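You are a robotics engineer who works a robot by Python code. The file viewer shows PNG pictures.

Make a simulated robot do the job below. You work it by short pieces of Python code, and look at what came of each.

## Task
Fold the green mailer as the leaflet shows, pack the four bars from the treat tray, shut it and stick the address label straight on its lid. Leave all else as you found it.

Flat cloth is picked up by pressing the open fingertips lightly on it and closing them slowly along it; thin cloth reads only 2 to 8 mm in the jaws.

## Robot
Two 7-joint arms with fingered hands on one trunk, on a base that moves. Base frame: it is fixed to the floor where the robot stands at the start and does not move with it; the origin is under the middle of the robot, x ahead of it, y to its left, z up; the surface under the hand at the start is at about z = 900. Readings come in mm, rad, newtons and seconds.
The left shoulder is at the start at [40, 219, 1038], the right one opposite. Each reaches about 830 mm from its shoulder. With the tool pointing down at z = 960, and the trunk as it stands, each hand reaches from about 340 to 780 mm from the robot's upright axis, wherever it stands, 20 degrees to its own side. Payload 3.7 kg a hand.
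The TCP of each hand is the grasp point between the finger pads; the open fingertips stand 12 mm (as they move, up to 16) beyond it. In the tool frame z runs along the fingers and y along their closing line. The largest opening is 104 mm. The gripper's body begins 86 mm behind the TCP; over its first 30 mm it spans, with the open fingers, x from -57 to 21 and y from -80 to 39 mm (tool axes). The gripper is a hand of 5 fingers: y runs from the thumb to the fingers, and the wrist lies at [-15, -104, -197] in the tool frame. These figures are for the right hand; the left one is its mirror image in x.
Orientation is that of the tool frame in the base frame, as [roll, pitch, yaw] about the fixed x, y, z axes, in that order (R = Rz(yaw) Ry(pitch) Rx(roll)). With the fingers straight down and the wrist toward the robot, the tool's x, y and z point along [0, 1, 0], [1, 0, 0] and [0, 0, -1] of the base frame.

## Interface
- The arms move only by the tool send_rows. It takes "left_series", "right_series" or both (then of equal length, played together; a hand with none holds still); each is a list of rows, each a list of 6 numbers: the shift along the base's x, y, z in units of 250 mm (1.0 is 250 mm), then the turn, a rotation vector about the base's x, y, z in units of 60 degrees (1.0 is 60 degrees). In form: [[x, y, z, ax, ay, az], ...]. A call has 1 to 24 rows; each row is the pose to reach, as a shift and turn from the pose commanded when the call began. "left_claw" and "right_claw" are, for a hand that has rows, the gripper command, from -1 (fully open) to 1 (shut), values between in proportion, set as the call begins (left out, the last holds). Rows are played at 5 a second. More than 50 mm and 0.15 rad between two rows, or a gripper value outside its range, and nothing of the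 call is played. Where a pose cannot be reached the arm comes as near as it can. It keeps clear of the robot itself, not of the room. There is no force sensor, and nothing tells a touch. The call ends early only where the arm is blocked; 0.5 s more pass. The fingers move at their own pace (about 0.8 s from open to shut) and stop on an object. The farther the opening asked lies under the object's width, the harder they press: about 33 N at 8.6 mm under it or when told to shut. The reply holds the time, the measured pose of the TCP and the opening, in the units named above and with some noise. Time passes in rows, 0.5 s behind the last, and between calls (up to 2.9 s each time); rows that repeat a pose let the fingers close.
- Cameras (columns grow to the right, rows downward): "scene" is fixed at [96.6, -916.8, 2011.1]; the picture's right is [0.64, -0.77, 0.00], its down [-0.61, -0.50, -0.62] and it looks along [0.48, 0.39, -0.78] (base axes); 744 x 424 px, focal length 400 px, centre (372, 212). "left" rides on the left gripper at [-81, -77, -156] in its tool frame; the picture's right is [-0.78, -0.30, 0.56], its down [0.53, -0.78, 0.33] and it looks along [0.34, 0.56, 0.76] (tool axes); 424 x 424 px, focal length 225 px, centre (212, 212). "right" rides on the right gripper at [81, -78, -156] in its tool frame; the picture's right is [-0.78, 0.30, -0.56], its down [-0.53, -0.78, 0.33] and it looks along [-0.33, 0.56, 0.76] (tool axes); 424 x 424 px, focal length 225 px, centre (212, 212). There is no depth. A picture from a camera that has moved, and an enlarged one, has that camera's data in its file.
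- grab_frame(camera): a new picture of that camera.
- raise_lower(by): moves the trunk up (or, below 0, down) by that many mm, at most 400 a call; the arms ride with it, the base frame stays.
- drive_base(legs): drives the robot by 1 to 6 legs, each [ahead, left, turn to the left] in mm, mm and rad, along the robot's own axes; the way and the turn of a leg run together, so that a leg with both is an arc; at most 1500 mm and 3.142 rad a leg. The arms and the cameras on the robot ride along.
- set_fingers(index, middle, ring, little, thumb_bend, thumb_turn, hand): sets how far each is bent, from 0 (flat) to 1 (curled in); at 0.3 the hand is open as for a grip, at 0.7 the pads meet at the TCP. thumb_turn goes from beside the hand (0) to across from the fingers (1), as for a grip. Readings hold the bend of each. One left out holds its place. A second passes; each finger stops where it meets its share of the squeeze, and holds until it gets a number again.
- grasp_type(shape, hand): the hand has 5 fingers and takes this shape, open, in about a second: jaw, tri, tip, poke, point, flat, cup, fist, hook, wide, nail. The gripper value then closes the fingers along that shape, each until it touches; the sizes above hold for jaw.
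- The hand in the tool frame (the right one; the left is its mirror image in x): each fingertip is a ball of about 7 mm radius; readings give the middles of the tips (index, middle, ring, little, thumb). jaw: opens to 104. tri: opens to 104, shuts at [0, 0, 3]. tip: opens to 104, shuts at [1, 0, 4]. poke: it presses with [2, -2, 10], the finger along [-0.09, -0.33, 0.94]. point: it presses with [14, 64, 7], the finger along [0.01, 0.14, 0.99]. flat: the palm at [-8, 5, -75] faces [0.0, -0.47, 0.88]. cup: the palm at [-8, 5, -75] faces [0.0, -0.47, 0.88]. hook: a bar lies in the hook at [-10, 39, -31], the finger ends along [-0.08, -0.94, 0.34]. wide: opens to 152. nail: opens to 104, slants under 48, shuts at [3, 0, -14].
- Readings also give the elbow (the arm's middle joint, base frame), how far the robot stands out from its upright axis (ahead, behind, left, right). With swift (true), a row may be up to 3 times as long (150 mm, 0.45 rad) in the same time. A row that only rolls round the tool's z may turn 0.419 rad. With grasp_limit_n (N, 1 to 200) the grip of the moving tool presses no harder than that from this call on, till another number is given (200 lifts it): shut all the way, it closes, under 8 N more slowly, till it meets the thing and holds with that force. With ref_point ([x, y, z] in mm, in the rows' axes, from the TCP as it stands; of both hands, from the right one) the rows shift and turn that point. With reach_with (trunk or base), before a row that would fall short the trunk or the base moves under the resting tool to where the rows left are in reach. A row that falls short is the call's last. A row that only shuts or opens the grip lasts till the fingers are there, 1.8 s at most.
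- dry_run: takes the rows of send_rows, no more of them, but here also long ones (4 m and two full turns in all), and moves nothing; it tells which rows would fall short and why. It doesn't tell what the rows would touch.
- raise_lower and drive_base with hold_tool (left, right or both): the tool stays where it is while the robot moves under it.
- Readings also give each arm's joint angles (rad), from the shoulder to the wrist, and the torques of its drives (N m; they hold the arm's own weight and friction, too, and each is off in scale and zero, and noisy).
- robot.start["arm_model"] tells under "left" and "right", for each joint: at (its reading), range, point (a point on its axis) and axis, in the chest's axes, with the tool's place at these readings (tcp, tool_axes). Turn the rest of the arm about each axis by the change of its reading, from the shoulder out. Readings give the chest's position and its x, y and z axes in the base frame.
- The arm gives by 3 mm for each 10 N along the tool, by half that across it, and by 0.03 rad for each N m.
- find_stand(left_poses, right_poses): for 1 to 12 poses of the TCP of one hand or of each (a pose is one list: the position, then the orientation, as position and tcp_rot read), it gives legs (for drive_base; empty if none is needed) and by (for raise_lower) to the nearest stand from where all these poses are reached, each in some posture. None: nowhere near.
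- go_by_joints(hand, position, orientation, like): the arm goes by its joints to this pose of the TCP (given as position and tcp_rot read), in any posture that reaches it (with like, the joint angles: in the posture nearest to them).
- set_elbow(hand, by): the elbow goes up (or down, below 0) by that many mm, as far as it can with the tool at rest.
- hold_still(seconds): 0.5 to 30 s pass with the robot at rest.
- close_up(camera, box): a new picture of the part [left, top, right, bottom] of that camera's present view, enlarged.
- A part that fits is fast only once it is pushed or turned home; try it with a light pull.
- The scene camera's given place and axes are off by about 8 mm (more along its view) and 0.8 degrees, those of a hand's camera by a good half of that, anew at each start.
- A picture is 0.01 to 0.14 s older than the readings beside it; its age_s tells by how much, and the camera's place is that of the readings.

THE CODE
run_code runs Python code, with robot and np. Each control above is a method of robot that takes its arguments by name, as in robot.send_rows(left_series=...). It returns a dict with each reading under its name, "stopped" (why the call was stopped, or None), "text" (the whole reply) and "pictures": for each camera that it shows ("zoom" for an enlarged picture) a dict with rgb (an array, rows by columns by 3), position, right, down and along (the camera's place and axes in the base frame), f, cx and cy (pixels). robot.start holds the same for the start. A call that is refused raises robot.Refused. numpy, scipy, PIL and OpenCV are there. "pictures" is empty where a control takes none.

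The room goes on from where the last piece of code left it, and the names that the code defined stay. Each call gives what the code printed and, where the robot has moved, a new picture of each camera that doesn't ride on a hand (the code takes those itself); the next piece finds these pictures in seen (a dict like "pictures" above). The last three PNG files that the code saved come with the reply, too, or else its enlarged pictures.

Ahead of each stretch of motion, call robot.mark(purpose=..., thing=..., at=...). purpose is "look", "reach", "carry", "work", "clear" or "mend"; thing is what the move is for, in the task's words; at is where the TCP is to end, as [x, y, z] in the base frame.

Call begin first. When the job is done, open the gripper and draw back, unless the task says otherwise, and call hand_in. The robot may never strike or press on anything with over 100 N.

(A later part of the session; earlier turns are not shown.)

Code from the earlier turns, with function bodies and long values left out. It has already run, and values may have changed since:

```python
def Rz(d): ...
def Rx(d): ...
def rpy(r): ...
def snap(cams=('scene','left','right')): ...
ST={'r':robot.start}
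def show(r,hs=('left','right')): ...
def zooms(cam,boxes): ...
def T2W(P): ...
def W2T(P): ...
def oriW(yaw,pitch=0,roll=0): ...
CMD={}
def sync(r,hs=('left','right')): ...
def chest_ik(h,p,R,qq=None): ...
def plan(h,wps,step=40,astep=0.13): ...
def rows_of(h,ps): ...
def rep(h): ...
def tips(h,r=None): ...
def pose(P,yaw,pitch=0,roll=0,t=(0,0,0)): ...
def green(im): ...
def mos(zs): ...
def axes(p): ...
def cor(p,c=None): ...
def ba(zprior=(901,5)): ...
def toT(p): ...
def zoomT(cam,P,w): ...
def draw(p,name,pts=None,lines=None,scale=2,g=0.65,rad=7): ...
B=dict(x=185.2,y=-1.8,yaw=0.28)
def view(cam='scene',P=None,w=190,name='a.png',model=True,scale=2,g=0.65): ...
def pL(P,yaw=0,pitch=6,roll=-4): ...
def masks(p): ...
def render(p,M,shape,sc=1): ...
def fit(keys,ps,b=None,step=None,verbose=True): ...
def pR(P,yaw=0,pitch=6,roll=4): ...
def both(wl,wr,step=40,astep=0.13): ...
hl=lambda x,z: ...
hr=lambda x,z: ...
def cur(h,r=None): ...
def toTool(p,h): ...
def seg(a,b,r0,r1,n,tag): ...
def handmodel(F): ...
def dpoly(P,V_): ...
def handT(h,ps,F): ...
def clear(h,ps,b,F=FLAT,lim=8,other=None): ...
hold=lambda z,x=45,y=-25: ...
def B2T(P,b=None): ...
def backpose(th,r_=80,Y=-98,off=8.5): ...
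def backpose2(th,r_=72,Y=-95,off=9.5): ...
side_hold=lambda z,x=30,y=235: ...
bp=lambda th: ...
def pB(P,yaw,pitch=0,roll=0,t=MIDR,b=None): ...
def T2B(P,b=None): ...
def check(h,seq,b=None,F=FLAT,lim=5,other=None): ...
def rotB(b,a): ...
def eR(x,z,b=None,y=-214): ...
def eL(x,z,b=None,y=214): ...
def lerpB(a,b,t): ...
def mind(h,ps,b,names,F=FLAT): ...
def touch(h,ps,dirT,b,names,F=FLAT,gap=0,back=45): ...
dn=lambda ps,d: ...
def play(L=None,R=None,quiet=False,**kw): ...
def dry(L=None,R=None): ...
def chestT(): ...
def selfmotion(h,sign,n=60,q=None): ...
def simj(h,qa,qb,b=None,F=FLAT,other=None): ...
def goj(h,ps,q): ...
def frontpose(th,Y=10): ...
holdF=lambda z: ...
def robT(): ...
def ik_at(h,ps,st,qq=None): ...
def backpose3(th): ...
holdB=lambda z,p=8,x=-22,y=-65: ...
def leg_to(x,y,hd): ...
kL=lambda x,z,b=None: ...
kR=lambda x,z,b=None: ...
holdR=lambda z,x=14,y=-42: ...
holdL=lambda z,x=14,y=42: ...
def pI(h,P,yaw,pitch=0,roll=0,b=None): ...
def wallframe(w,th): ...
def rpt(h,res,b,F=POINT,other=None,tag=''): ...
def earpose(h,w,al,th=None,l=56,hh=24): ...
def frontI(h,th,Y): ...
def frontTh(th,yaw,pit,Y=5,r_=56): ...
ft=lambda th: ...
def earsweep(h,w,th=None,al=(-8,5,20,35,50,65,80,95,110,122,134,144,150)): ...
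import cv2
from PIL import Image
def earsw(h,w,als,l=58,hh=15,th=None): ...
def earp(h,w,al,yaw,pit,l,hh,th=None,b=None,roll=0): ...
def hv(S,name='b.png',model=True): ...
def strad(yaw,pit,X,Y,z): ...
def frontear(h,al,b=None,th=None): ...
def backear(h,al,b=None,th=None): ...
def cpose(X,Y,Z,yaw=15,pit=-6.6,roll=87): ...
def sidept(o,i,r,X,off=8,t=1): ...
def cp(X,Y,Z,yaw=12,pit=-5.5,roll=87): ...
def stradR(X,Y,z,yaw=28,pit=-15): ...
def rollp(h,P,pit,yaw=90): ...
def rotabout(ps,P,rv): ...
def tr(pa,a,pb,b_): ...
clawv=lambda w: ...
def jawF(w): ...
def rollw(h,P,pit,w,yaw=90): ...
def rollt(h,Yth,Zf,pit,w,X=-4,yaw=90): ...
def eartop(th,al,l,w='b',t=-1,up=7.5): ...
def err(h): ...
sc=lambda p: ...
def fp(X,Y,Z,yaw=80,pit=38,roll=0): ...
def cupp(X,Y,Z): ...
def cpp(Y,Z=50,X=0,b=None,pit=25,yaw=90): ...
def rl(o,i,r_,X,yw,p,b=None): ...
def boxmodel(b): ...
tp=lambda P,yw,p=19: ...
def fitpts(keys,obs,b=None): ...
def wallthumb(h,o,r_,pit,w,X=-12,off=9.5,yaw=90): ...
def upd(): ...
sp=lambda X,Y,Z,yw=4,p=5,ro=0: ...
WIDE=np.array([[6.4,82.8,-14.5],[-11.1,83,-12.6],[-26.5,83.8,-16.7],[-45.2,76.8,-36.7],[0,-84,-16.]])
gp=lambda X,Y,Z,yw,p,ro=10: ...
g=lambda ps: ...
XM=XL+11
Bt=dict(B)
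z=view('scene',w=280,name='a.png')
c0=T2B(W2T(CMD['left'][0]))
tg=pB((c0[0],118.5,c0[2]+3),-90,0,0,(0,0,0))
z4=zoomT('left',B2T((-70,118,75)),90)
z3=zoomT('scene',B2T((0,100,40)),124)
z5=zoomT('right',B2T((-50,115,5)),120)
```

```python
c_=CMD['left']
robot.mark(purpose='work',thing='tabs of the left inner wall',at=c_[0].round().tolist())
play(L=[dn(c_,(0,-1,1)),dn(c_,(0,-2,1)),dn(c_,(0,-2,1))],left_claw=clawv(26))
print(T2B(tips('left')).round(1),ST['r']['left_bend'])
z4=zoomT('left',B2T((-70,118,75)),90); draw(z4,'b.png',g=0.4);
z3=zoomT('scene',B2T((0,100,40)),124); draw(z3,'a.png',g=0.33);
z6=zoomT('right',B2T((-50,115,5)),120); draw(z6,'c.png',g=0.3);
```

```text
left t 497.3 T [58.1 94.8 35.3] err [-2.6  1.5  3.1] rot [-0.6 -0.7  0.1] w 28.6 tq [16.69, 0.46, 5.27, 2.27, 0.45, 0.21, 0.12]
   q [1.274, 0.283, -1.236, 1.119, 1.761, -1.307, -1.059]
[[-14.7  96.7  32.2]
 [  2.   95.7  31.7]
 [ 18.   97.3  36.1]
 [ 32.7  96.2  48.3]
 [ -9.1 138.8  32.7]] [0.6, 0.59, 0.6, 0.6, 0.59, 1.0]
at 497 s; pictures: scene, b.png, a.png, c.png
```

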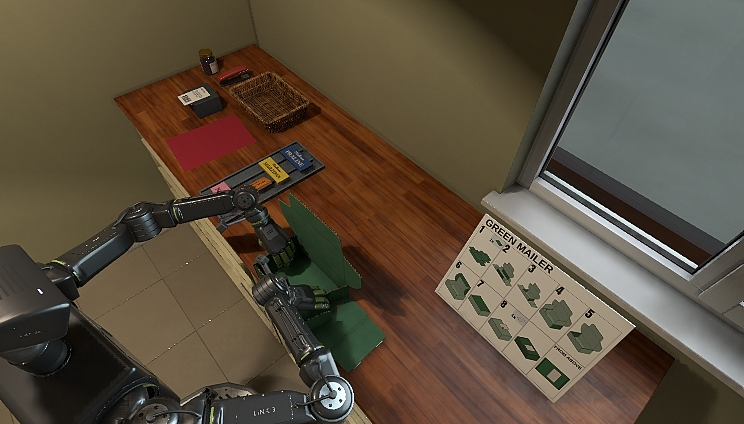

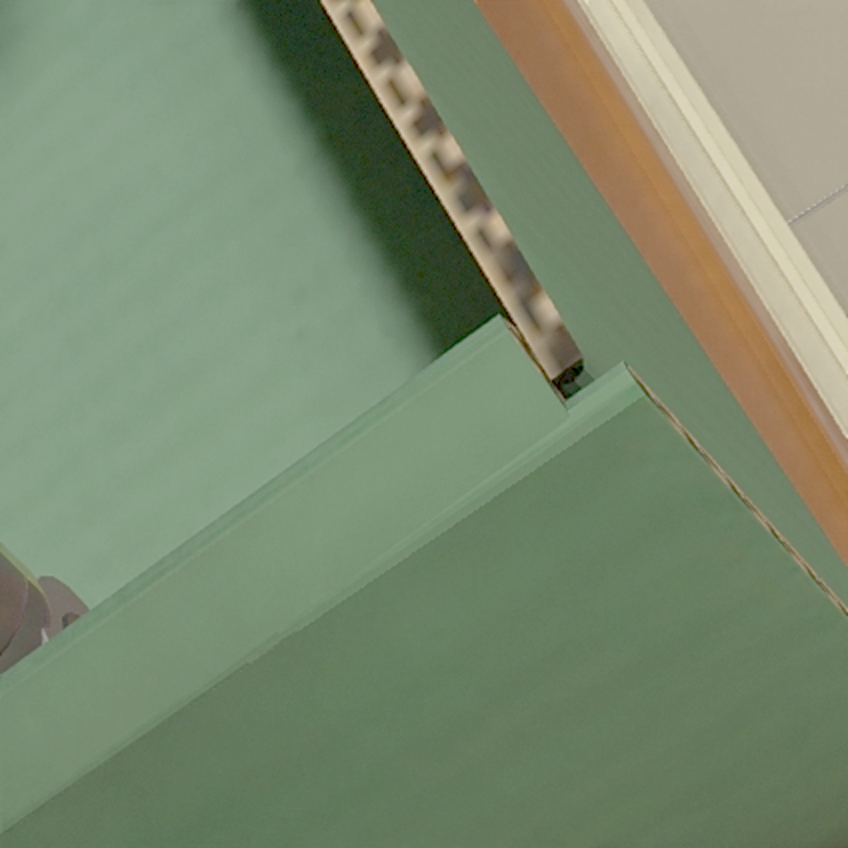

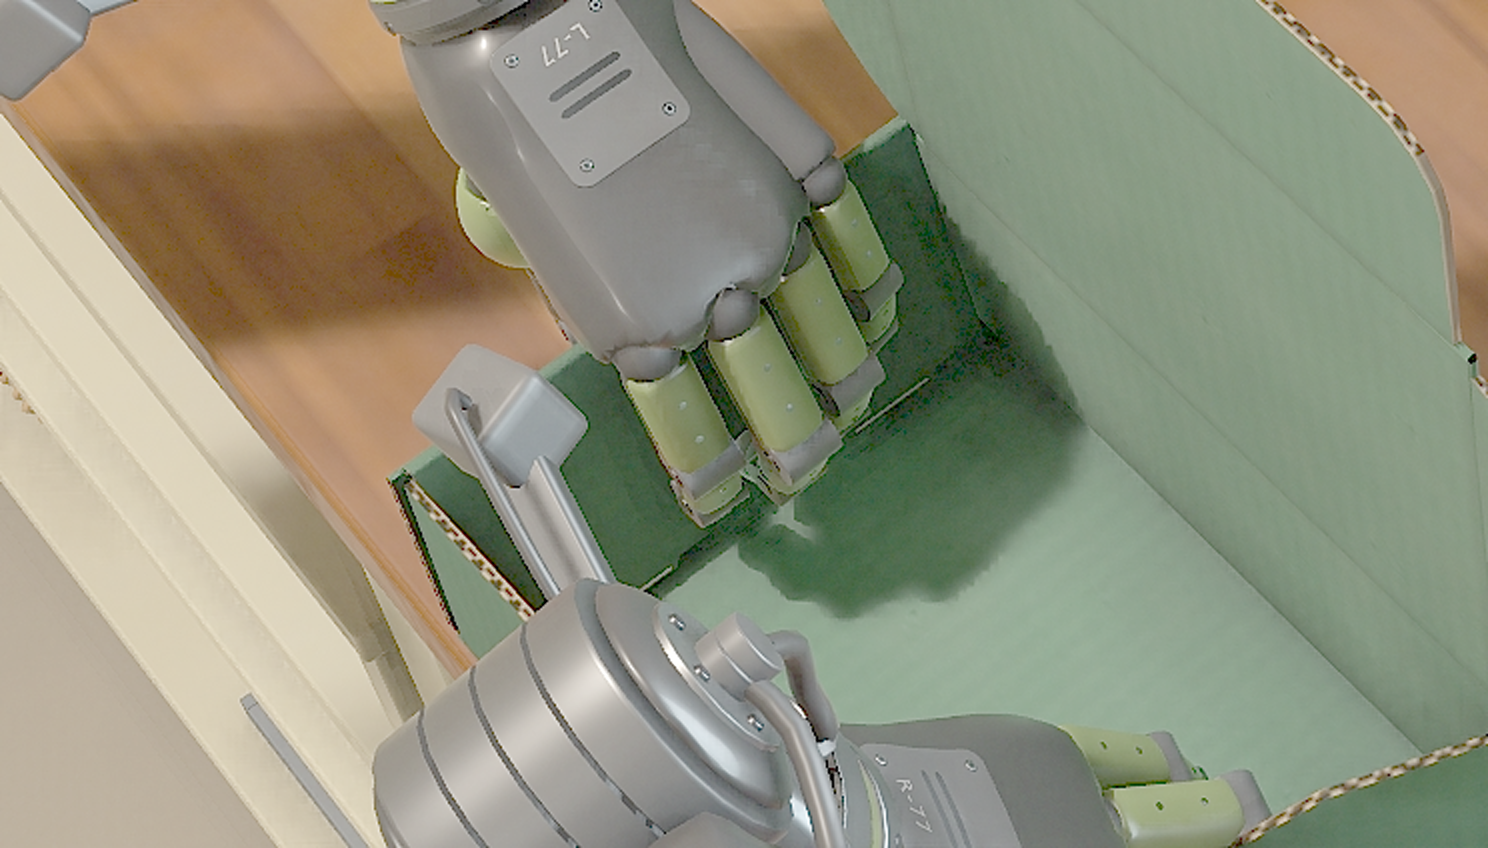

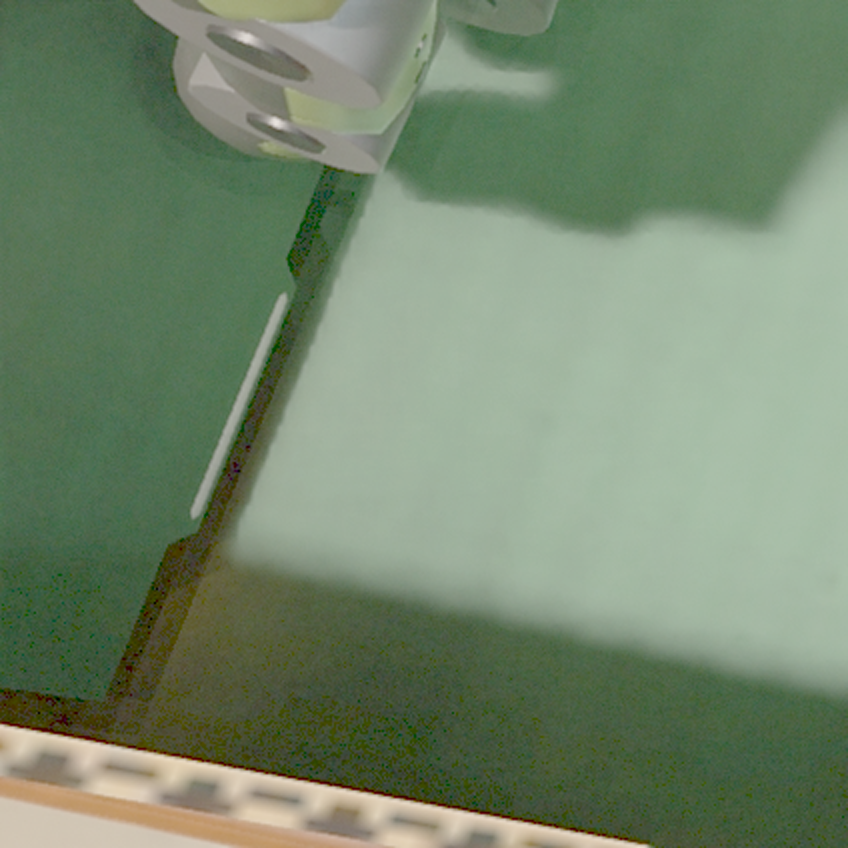

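```python
z=view('scene',w=280,name='a.png'); fit(['x','y','yaw','b'],[z])
cR=CMD['right']; cL=CMD['left']
WT=WIDE.copy(); WT[4]=[-50,-55,-16]
ip=lambda X,Y,Z,yw=5,p=-8,ro=0:pB((X,Y,Z),yw,p,ro,WIDE[0])
wr=[dn(cR,(-4,1,12)),dn(cR,(-20,8,28)),dn(cR,(-30,14,75)),ip(-25,-30,118,-8,-14,6),ip(-56,70,116,3,-9,1),ip(-58,116,108),ip(-58,116,99)]
Rs=plan('right',wr,step=38)
Ls=[dn(cL,(0,2,0))]
q=ST['r']['right_joint angles']
for ps in Rs:
    q,e,er=chest_ik('right',*ps,qq=q); print(T2B(W2T(ps[0]+ps[1]@WIDE[0])).round(),np.round(q,2),round(e),clear('right',ps,B,F=WT,lim=6,other=(cL,jawF(10))))
dry(L=Ls,R=Rs+[ip(-58,116,78)])
```

```text
fit 1332 {'x': 71.7, 'y': -22.2, 'yaw': 2.2, 'tilt': 0, 'b': 91.1, 'dr': 0, 'lid': 0.2, 'f': 87, 'ebl': 89, 'ebr': 120, 'efl': 89, 'efr': 75, 'ol': 90, 'il': 180, 'or': 0, 'ir': 0, 'roll': 0}
[ 17. -58.  20.] [ 1.25  0.79 -1.37  2.05  1.   -1.58  1.74] 0 {'ebr': ('middle', -5.3)}
[  1. -50.  36.] [ 1.28  0.77 -1.35  2.1   1.03 -1.64  1.79] 0 {}
[ -4. -47.  60.] [ 1.32  0.76 -1.32  2.12  1.08 -1.69  1.8 ] 0 {}
[ -9. -44.  83.] [ 1.37  0.74 -1.29  2.13  1.14 -1.74  1.82] 0 {}
[-17. -37. 101.] [ 1.4   0.73 -1.28  2.17  1.17 -1.77  1.79] 0 {}
[-25. -30. 118.] [ 1.44  0.72 -1.27  2.2   1.19 -1.8   1.76] 0 {}
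[-35.   3. 118.] [ 1.45  0.62 -1.3   2.19  1.16 -1.82  1.77] 0 {}
[-45.  37. 117.] [ 1.47  0.51 -1.34  2.17  1.13 -1.84  1.78] 0 {}
[-56.  70. 116.] [ 1.48  0.41 -1.38  2.14  1.1  -1.86  1.77] 0 {'other': ('index', 'index', 24.6)}
[-57.  93. 112.] [ 1.48  0.34 -1.4   2.08  1.07 -1.85  1.77] 0 {'other': ('index', 'palm', 18.9)}
[-58. 116. 108.] [ 1.48  0.27 -1.42  2.03  1.05 -1.85  1.76] 0 {'other': ('middle', 'palm', 18.1)}
[-58. 116.  99.] [ 1.47  0.27 -1.44  2.03  1.03 -1.83  1.76] 0 {'other': ('middle', 'palm', 17.9)}
every row is in reach
at 497 s; pictures: scene, a.png
```

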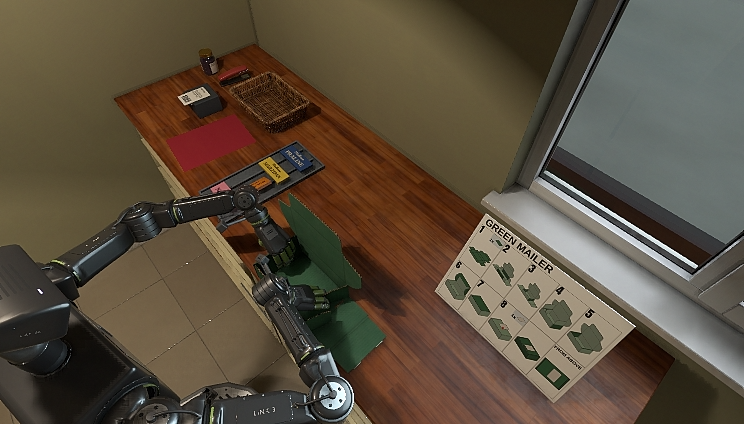

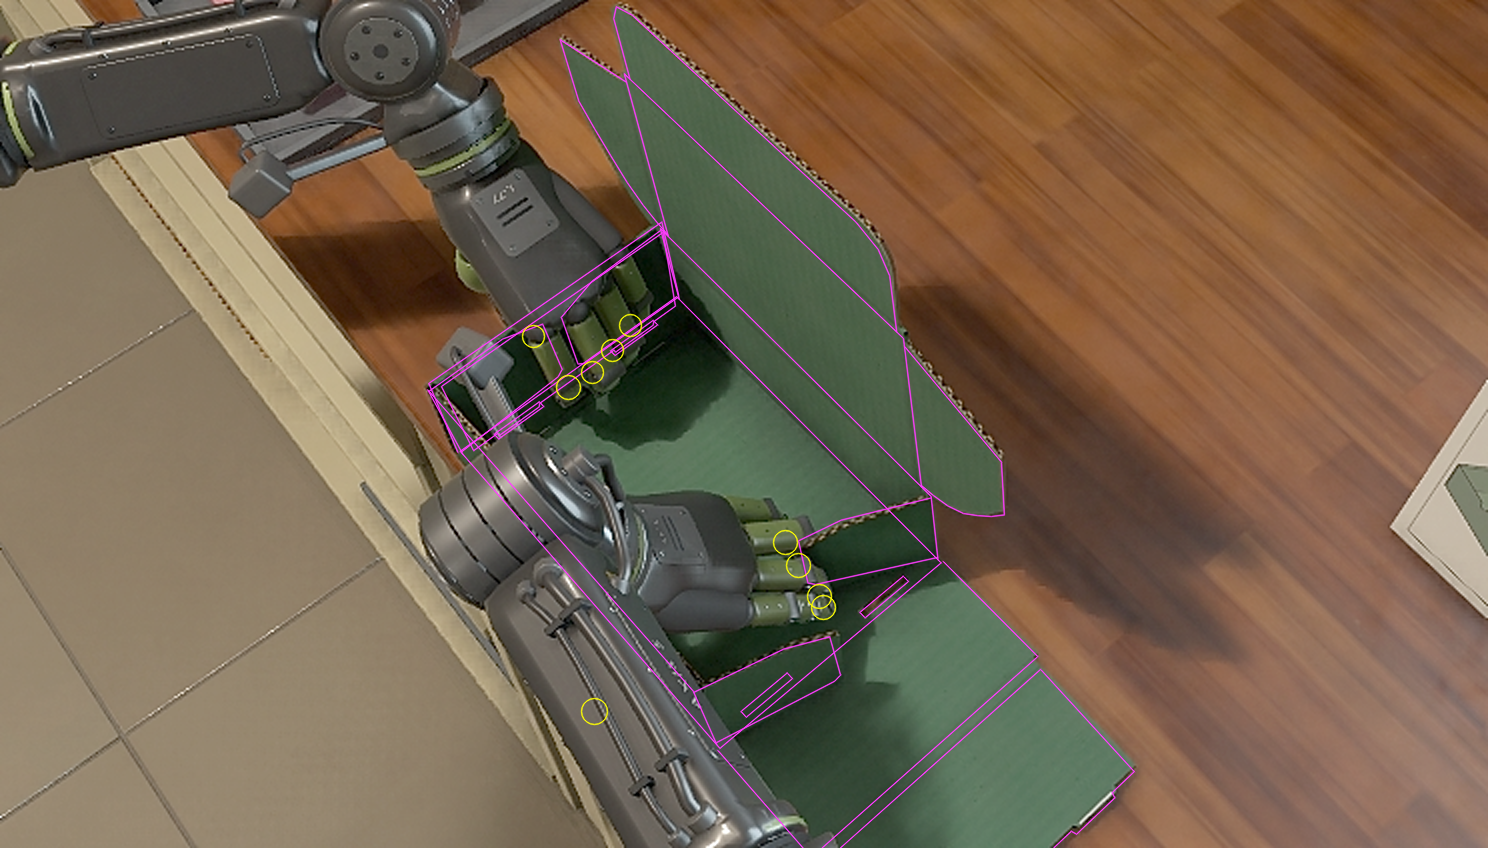

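```python
robot.mark(purpose='reach',thing='top strip of the left wall',at=Rs[-1][0].round().tolist())
play(L=[dn(cL,(0,1,0)),dn(cL,(0,2.5,0)),dn(cL,(0,2.5,-1)),dn(cL,(0,2.5,-3))],R=[cR,cR]+Rs,left_claw=1,grasp_limit_n=33)
B.update(ebr=85)
S=snap(('left','right')); z=view('scene',w=280,name='a.png'); fit(['x','y','yaw','b'],[z]); hv(S)
print(T2B(tips('right')).round(1))
z4=zoomT('left',B2T((-65,118,85)),110); draw(z4,'c.png',g=0.45,pts=tips('right'));
z3=zoomT('scene',B2T((0,100,50)),124); draw(z3,'a.png',g=0.4,pts=tips('right'));
```

```text
left t 501.1 T [58.7 96.2 31.4] err [-2.   0.4  2.2] rot [-0.7 -0.4 -0.3] w 13.8 tq [17.9, -0.28, 5.55, 2.21, 0.56, 0.49, 0.21]
   q [1.274, 0.286, -1.25, 1.117, 1.775, -1.3, -1.072]
right t 501.1 T [-74.9  76.1  95.1] err [-1.6  1.5 -1.1] rot [-0.2  0.3  0.1] w 131.2 tq [14.5, 0.17, 6.58, -0.02, -0.67, -0.19, 0.08]
   q [1.553, 0.272, -1.525, 2.039, 1.087, -1.761, 1.822]
fit 2118 {'x': 77.1, 'y': -26.6, 'yaw': 6.1, 'tilt': 0, 'b': 86.5, 'dr': 0, 'lid': 0.2, 'f': 87, 'ebl': 89, 'ebr': 85, 'efl': 89, 'efr': 75, 'ol': 90, 'il': 180, 'or': 0, 'ir': 0, 'roll': 0}
[[ -56.1  126.5   97.5]
 [ -58.6  109.5   94.6]
 [ -54.9   92.4   98.9]
 [ -56.8   75.2  121.5]
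 [-187.5   65.   120.2]]
at 501 s; pictures: scene, b.png, c.png, a.png
```

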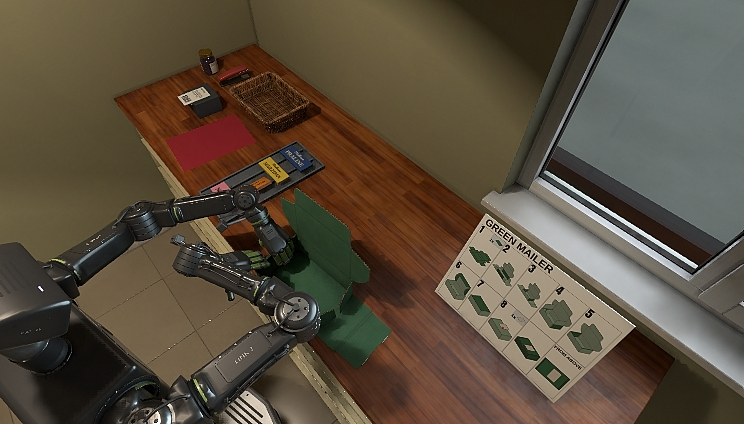

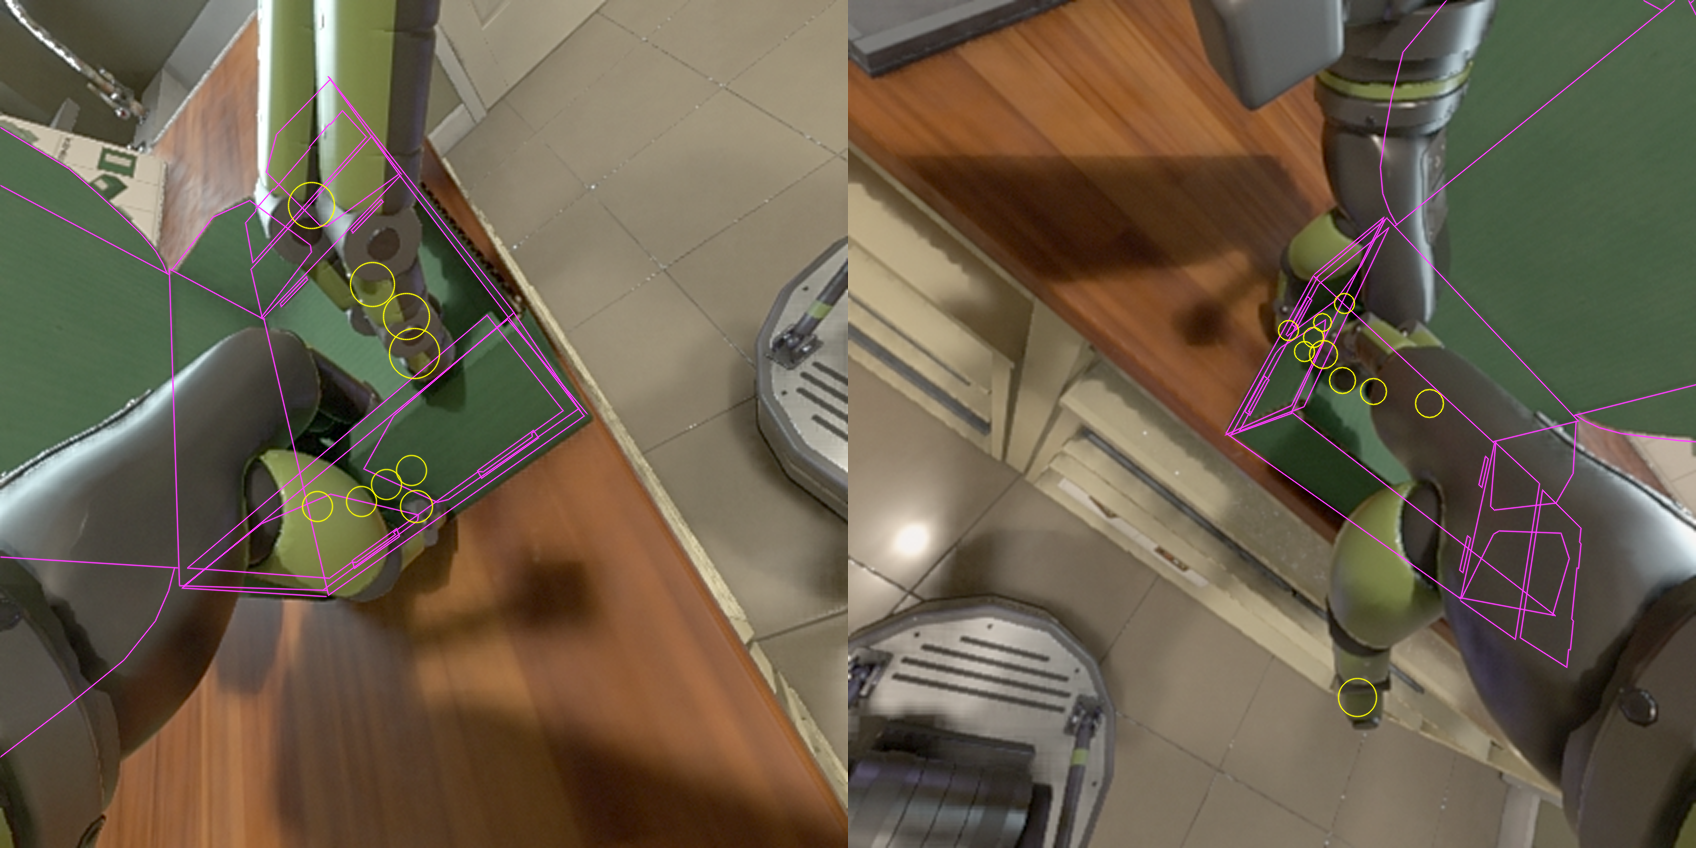

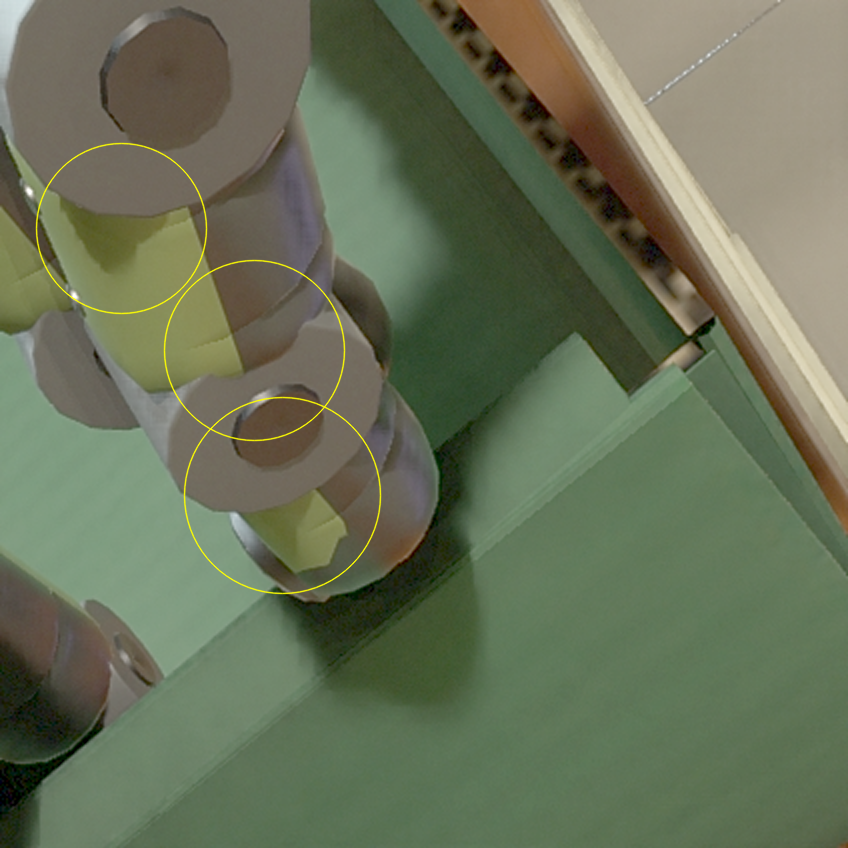

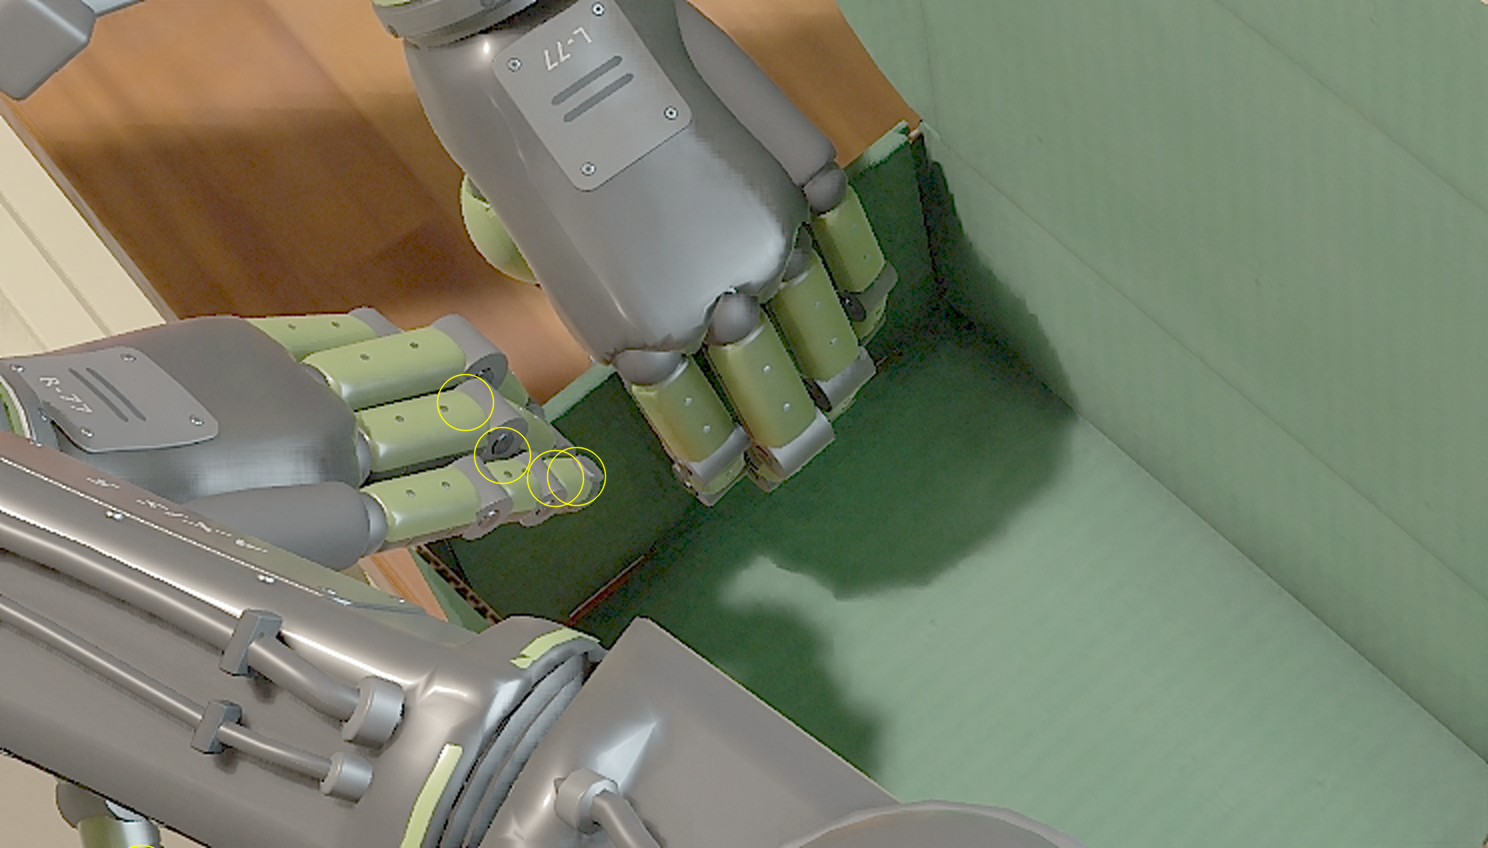

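```python
cR=CMD['right']; cL=CMD['left']
d_=Rz(B['yaw'])@[1,-8,0]
Rs=[dn(cR,d_*0.7+[0,0,-1]),dn(cR,d_+[0,0,-4])]
cLT=W2T(cL[0]); Ls=[rotabout(cL,cLT,(0,0,1.8)),rotabout(cL,cLT,(0,0,3.5))]
play(L=Ls,R=Rs)
print(T2B(tips('right')).round(1)[:2])
z4=zoomT('left',B2T((-62,118,85)),110); z5=zoomT('right',B2T((-58,118,85)),90)
Image.fromarray(np.hstack([draw(z4,None,g=0.45,pts=tips('right')[:2],lines=[boxmodel(B)[k] for k in ('ol','il')]),draw(z5,None,g=0.45,pts=tips('right')[:2],lines=[boxmodel(B)[k] for k in ('ol','il')])])).save('b.png')
```

```text
left t 501.9 T [58.9 95.9 31.3] err [-1.9  0.1  2.1] rot [-0.6 -0.5 -0.3] w 13.9 tq [16.71, 0.22, 6.07, 2.1, 0.59, 0.44, 0.1]
   q [1.269, 0.307, -1.253, 1.162, 1.747, -1.26, -0.995]
right t 501.9 T [-72.7  67.2  91.6] err [-1.3  0.4 -0.6] rot [-0.3  0.2  0.2] w 131.2 tq [14.39, 0.2, 6.38, 0.06, -0.66, -0.05, 0.01]
   q [1.546, 0.3, -1.531, 2.061, 1.077, -1.754, 1.819]
[[-54.9 117.5  94. ]
 [-57.4 100.5  91.2]]
at 502 s; pictures: scene, b.png
```

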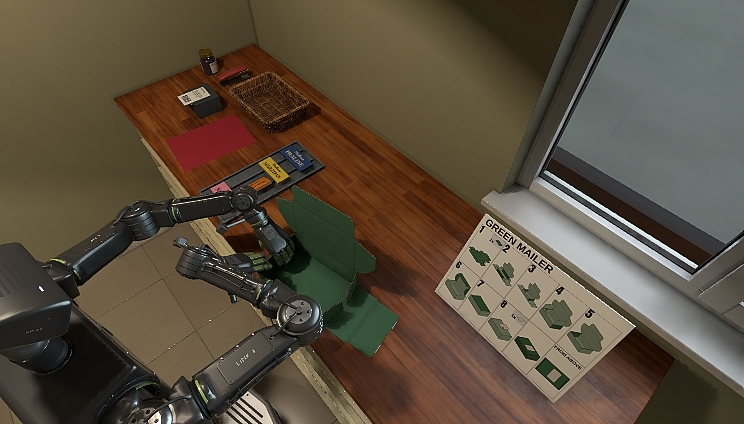

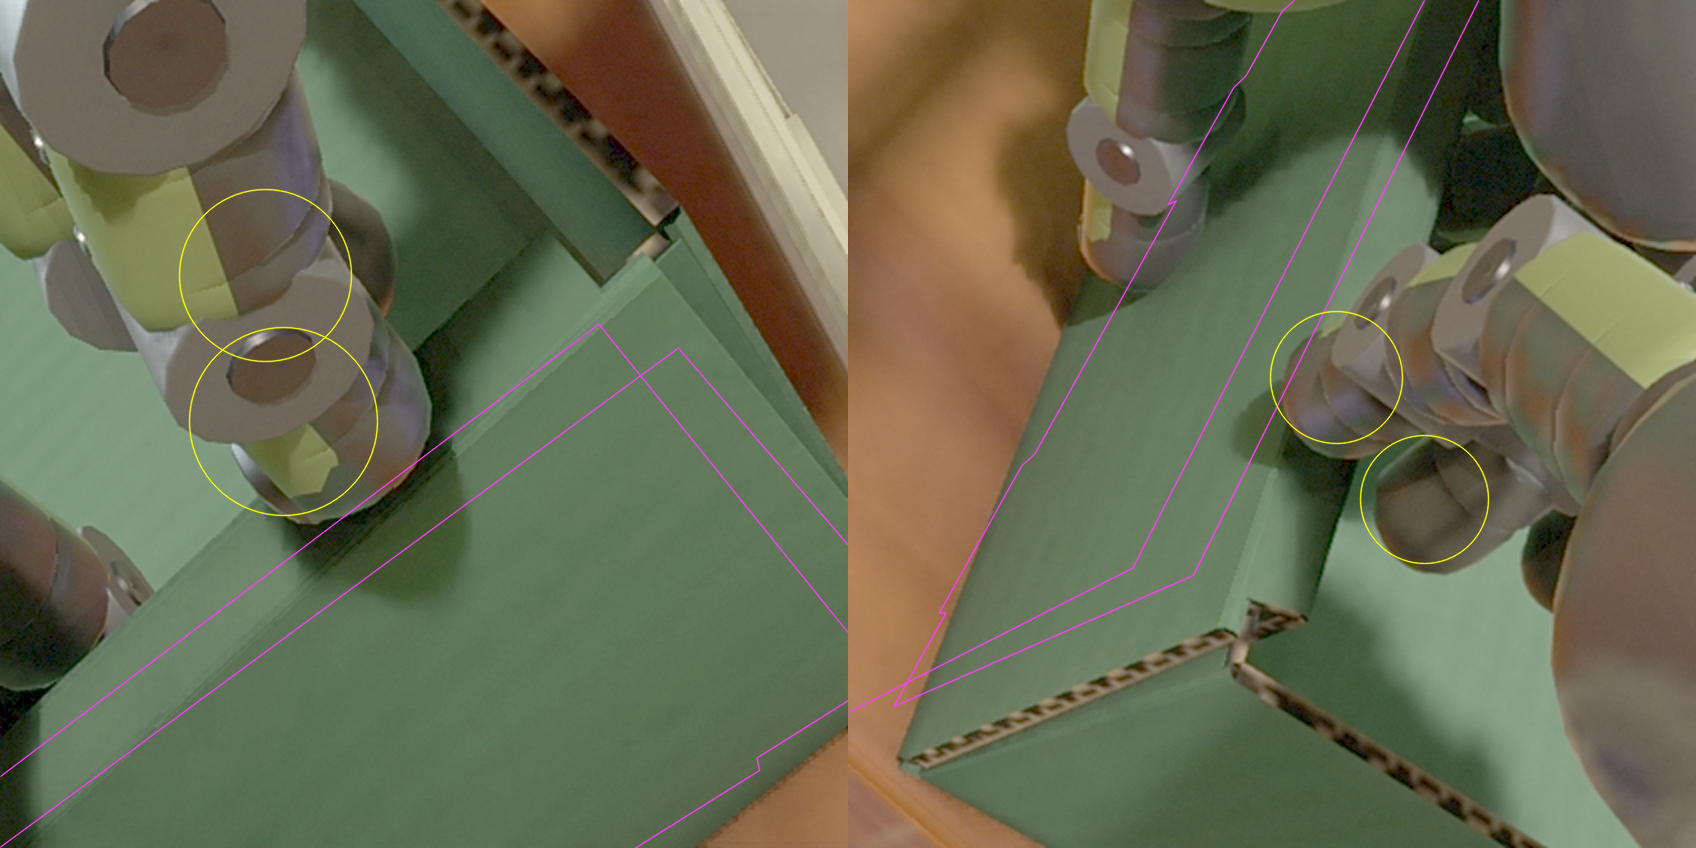

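```python
B.update(yaw=11,x=86,y=-24)
z=view('scene',w=300,name='a.png'); fit(['x','y','yaw','b'],[z]); z=view('scene',w=260,name='a.png')
Bt=dict(B); fitpts(['x','y','yaw'],[(z4,(650,268),'ol',1),(z5,(1225-848,638),'ol',1),(z5,(905-848,762),'ol',0),(z4,(35,835),'ol',2)][:3],Bt)
print(T2B(tips('right')).round(1)[:2],T2B(tips('right'),Bt).round(1)[:2])
for nm,a_,b2 in (('ridge inner front corner',(550,238),(1305-848,618)),('ridge outer front',(603,288),(1250-848,602)),('index tip',(335,432),(1338-848,395))):
    print(nm,tr(z4,a_,z5,b2))
print(T2B(tips('left')).round(1))
```

```text
fit 2146 {'x': 91.9, 'y': -24.2, 'yaw': 12.7, 'tilt': 0, 'b': 86.7, 'dr': 0, 'lid': 0.2, 'f': 87, 'ebl': 89, 'ebr': 85, 'efl': 89, 'efr': 75, 'ol': 90, 'il': 180, 'or': 0, 'ir': 0, 'roll': 0}
{'x': 66.8, 'y': -45.4, 'yaw': 0.8} [-25. -16. -19.  -7. -20.   9.]
[[-56.  123.9  94. ]
 [-60.4 107.3  91.2]] [[-55.  130.6  94. ]
 [-55.9 113.4  91.2]]
ridge inner front corner (array([-78. , 114.6,  82.7]), [2.4, 2.4])
ridge outer front (array([-78.6, 120.4,  80.5]), [2.3, 2.3])
index tip (array([-57.1, 123.1,  90.9]), [1.8, 1.8])
[[ -9.1 110.1  29. ]
 [  5.1 109.7  29.6]
 [ 20.  110.2  33.4]
 [ 33.2 104.1  44.6]
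 [ -5.1 128.4  31.1]]
at 502 s; pictures: a.png
```

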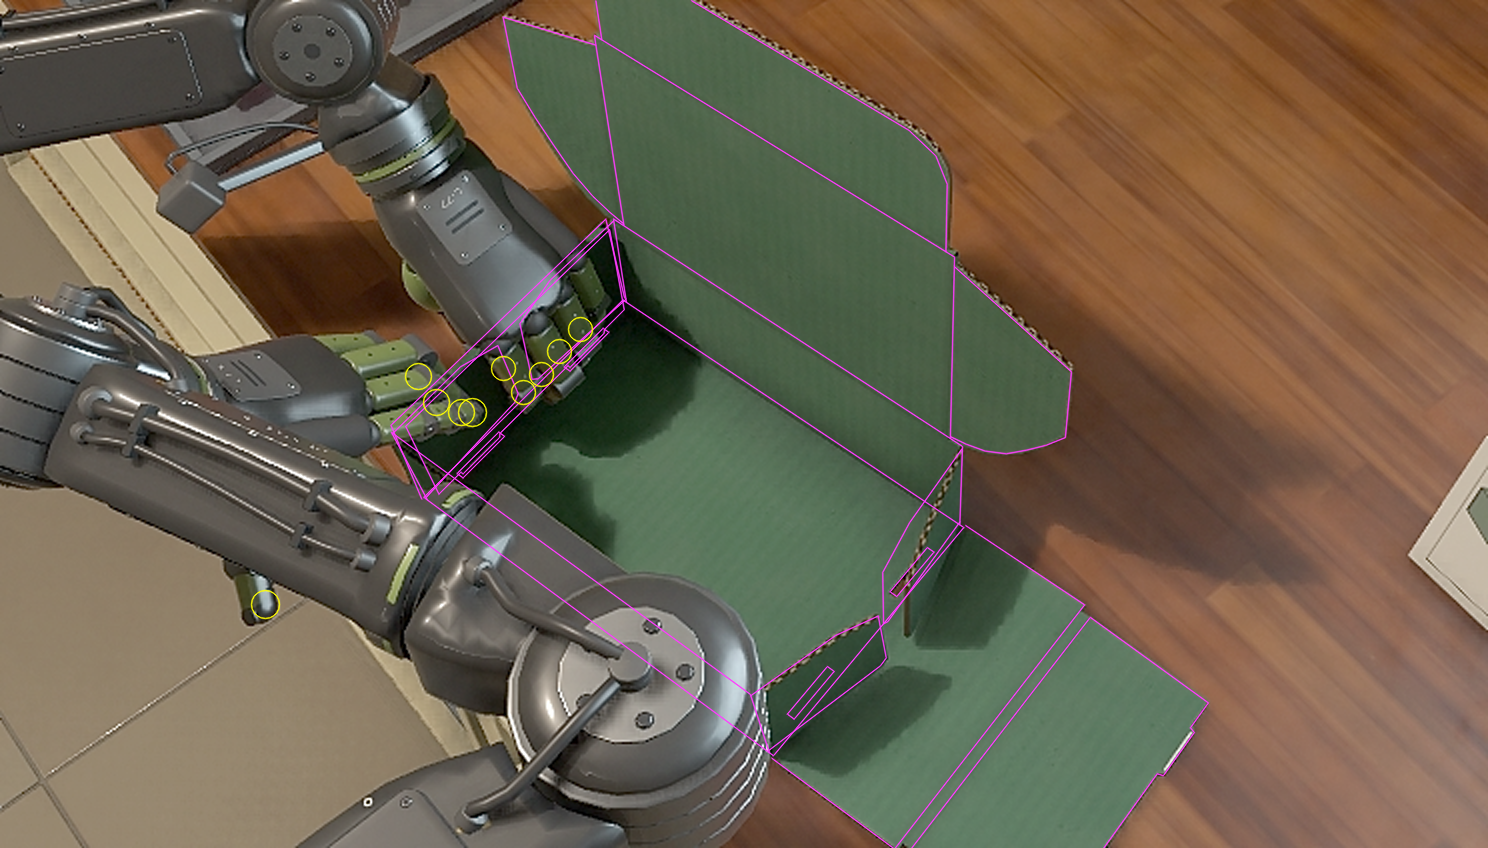

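```python
cR=CMD['right']; cL=CMD['left']
p1=dn(cR,Rz(B['yaw'])@[1,-7.3,1])
robot.mark(purpose='work',thing='top strip of the left wall',at=dn(p1,(0,0,-15))[0].round().tolist())
play(R=[p1,dn(p1,(0,0,-2)),dn(p1,(0,0,-5)),dn(p1,(0,0,-9)),dn(p1,(0,0,-13))],L=[dn(cL,(0,0,1.5))],left_claw=clawv(19))
print(T2B(tips('right')).round(1)[:2],ST['r']['right_bend'])
z4=zoomT('left',B2T((-62,118,85)),110); z5=zoomT('right',B2T((-66,118,82)),90)
Image.fromarray(np.hstack([draw(z4,None,g=0.45),draw(z5,None,g=0.45)])).save('b.png')
z3=zoomT('scene',B2T((0,100,40)),124); draw(z3,'a.png',g=0.33);
```

```text
left t 503.3 T [58.8 97.1 32.8] err [-1.9  1.3  2.1] rot [-0.4 -0.6 -0.2] w 19.7 tq [17.13, -0.49, 6.23, 2.3, 0.75, 0.43, 0.04]
   q [1.279, 0.305, -1.251, 1.162, 1.751, -1.269, -0.988]
right t 503.3 T [-69.5  61.4  84.5] err [-0.7  1.5  4.3] rot [ 0.3 -1.1  0.2] w 132.6 tq [11.18, 0.76, 3.3, -0.61, -0.09, -0.13, 0.0]
   q [1.56, 0.325, -1.56, 2.086, 1.058, -1.73, 1.831]
[[-52.2 115.5  89.8]
 [-58.6 101.   85.9]] [0.12, 0.18, 0.13, 0.0, 0.15, 1.0]
at 503 s; pictures: scene, b.png, a.png
```

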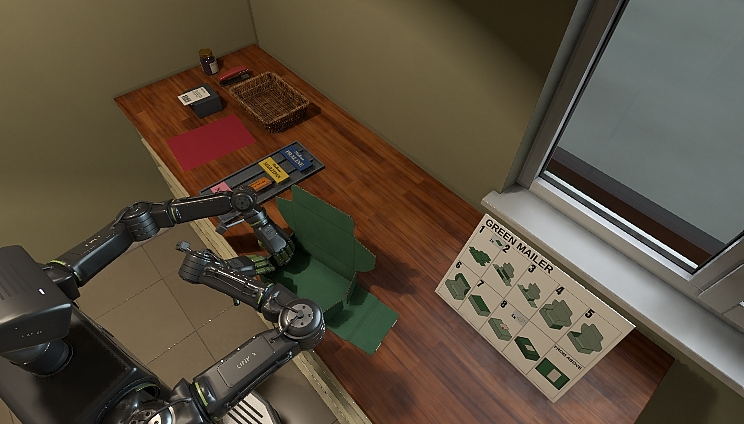

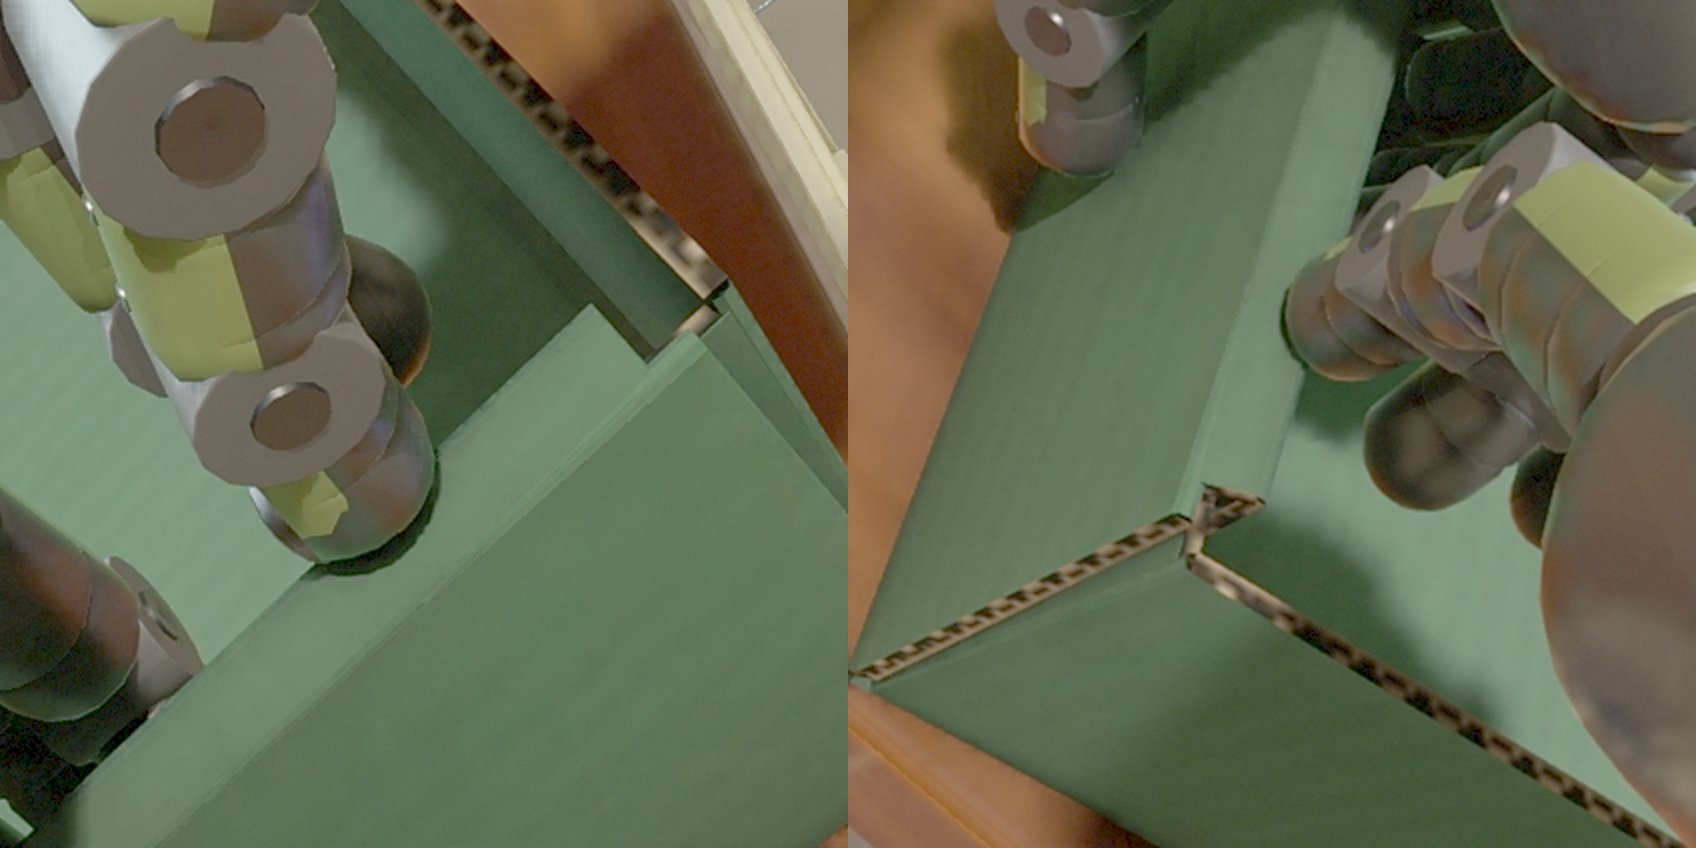

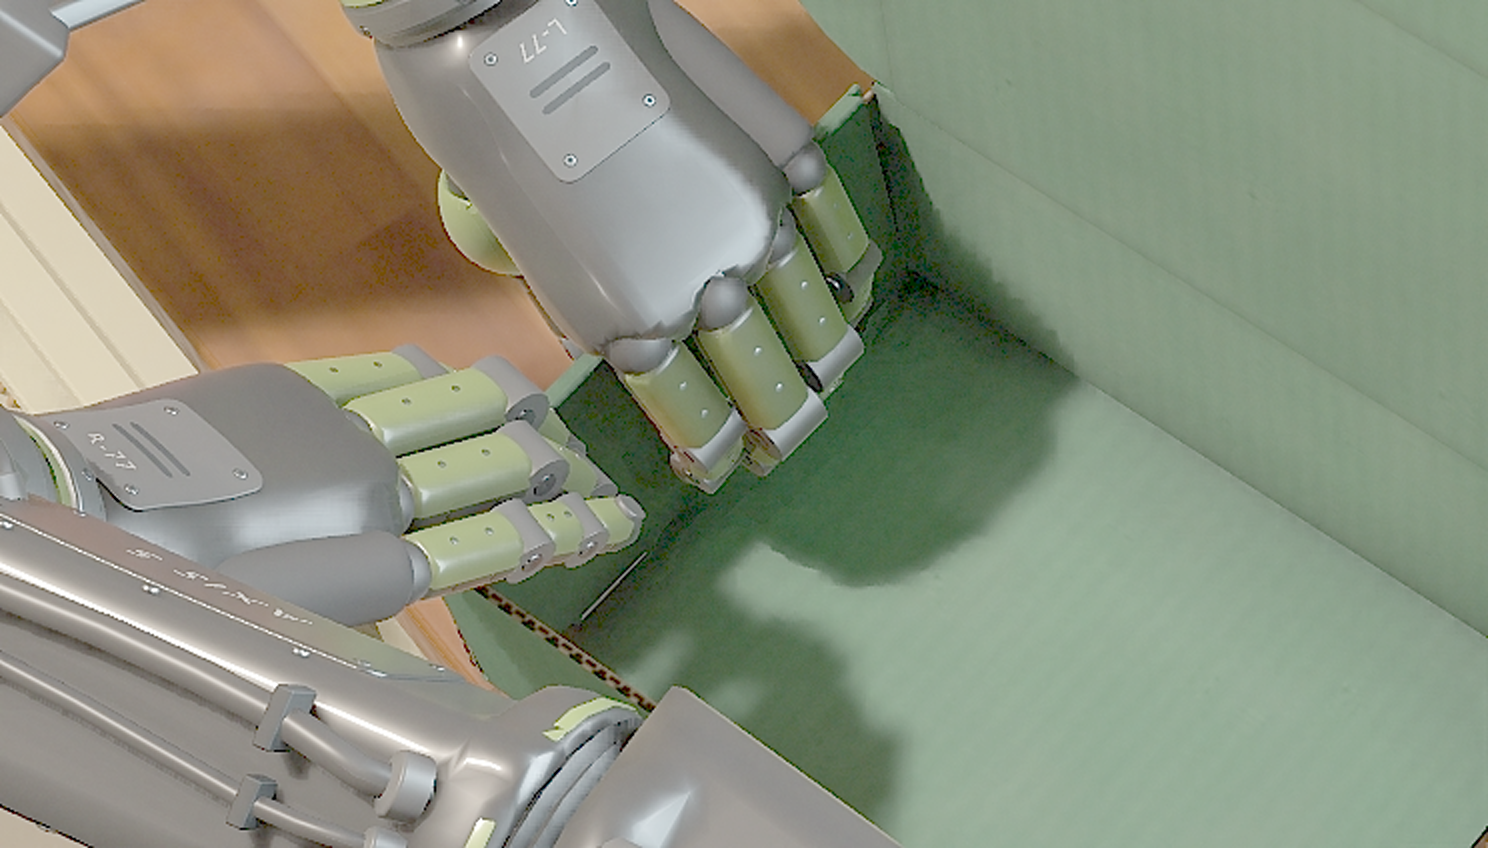

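```python
for nm,a_,b2 in (('ridge inner front corner',(592,303),(1264-848,501)),('ridge outer front',(648,361),(1204-848,487))):
    print(nm,tr(z4,a_,z5,b2))
cL=CMD['left']; cR=CMD['right']
play(L=[cL]*4,R=[dn(cR,(0,0,-2))],left_claw=1,grasp_limit_n=25)
z4=zoomT('left',B2T((-62,118,85)),110); z5=zoomT('right',B2T((-66,118,82)),90)
Image.fromarray(np.hstack([draw(z4,None,g=0.45),draw(z5,None,g=0.45)])).save('b.png')
z3=zoomT('scene',B2T((0,100,40)),124); im=draw(z3,'a.png',g=0.33)
Image.fromarray(cv2.resize(im[480:680,500:760],None,fx=4,fy=4,interpolation=cv2.INTER_CUBIC)).save('c.png')
```

```text
ridge inner front corner (array([-77.5, 118.6,  84.4]), [1.2, 1.2])
ridge outer front (array([-77.8, 124. ,  81.2]), [1.2, 1.2])
left t 504.5 T [60.1 97.7 33.5] err [-0.6  1.9  2.8] rot [-0.3 -0.8 -0.2] w 12.1 tq [16.56, -1.44, 5.89, 3.21, 1.17, 0.0, 0.26]
   q [1.279, 0.307, -1.25, 1.161, 1.751, -1.269, -0.99]
right t 504.5 T [-69.7  60.9  82.1] err [-0.9  1.   3.9] rot [ 0.4 -1.8  0.2] w 132.4 tq [10.91, 1.09, 3.04, -0.9, -0.01, -0.04, -0.03]
   q [1.557, 0.325, -1.567, 2.091, 1.04, -1.731, 1.838]
at 505 s; pictures: scene, b.png, a.png, c.png
```

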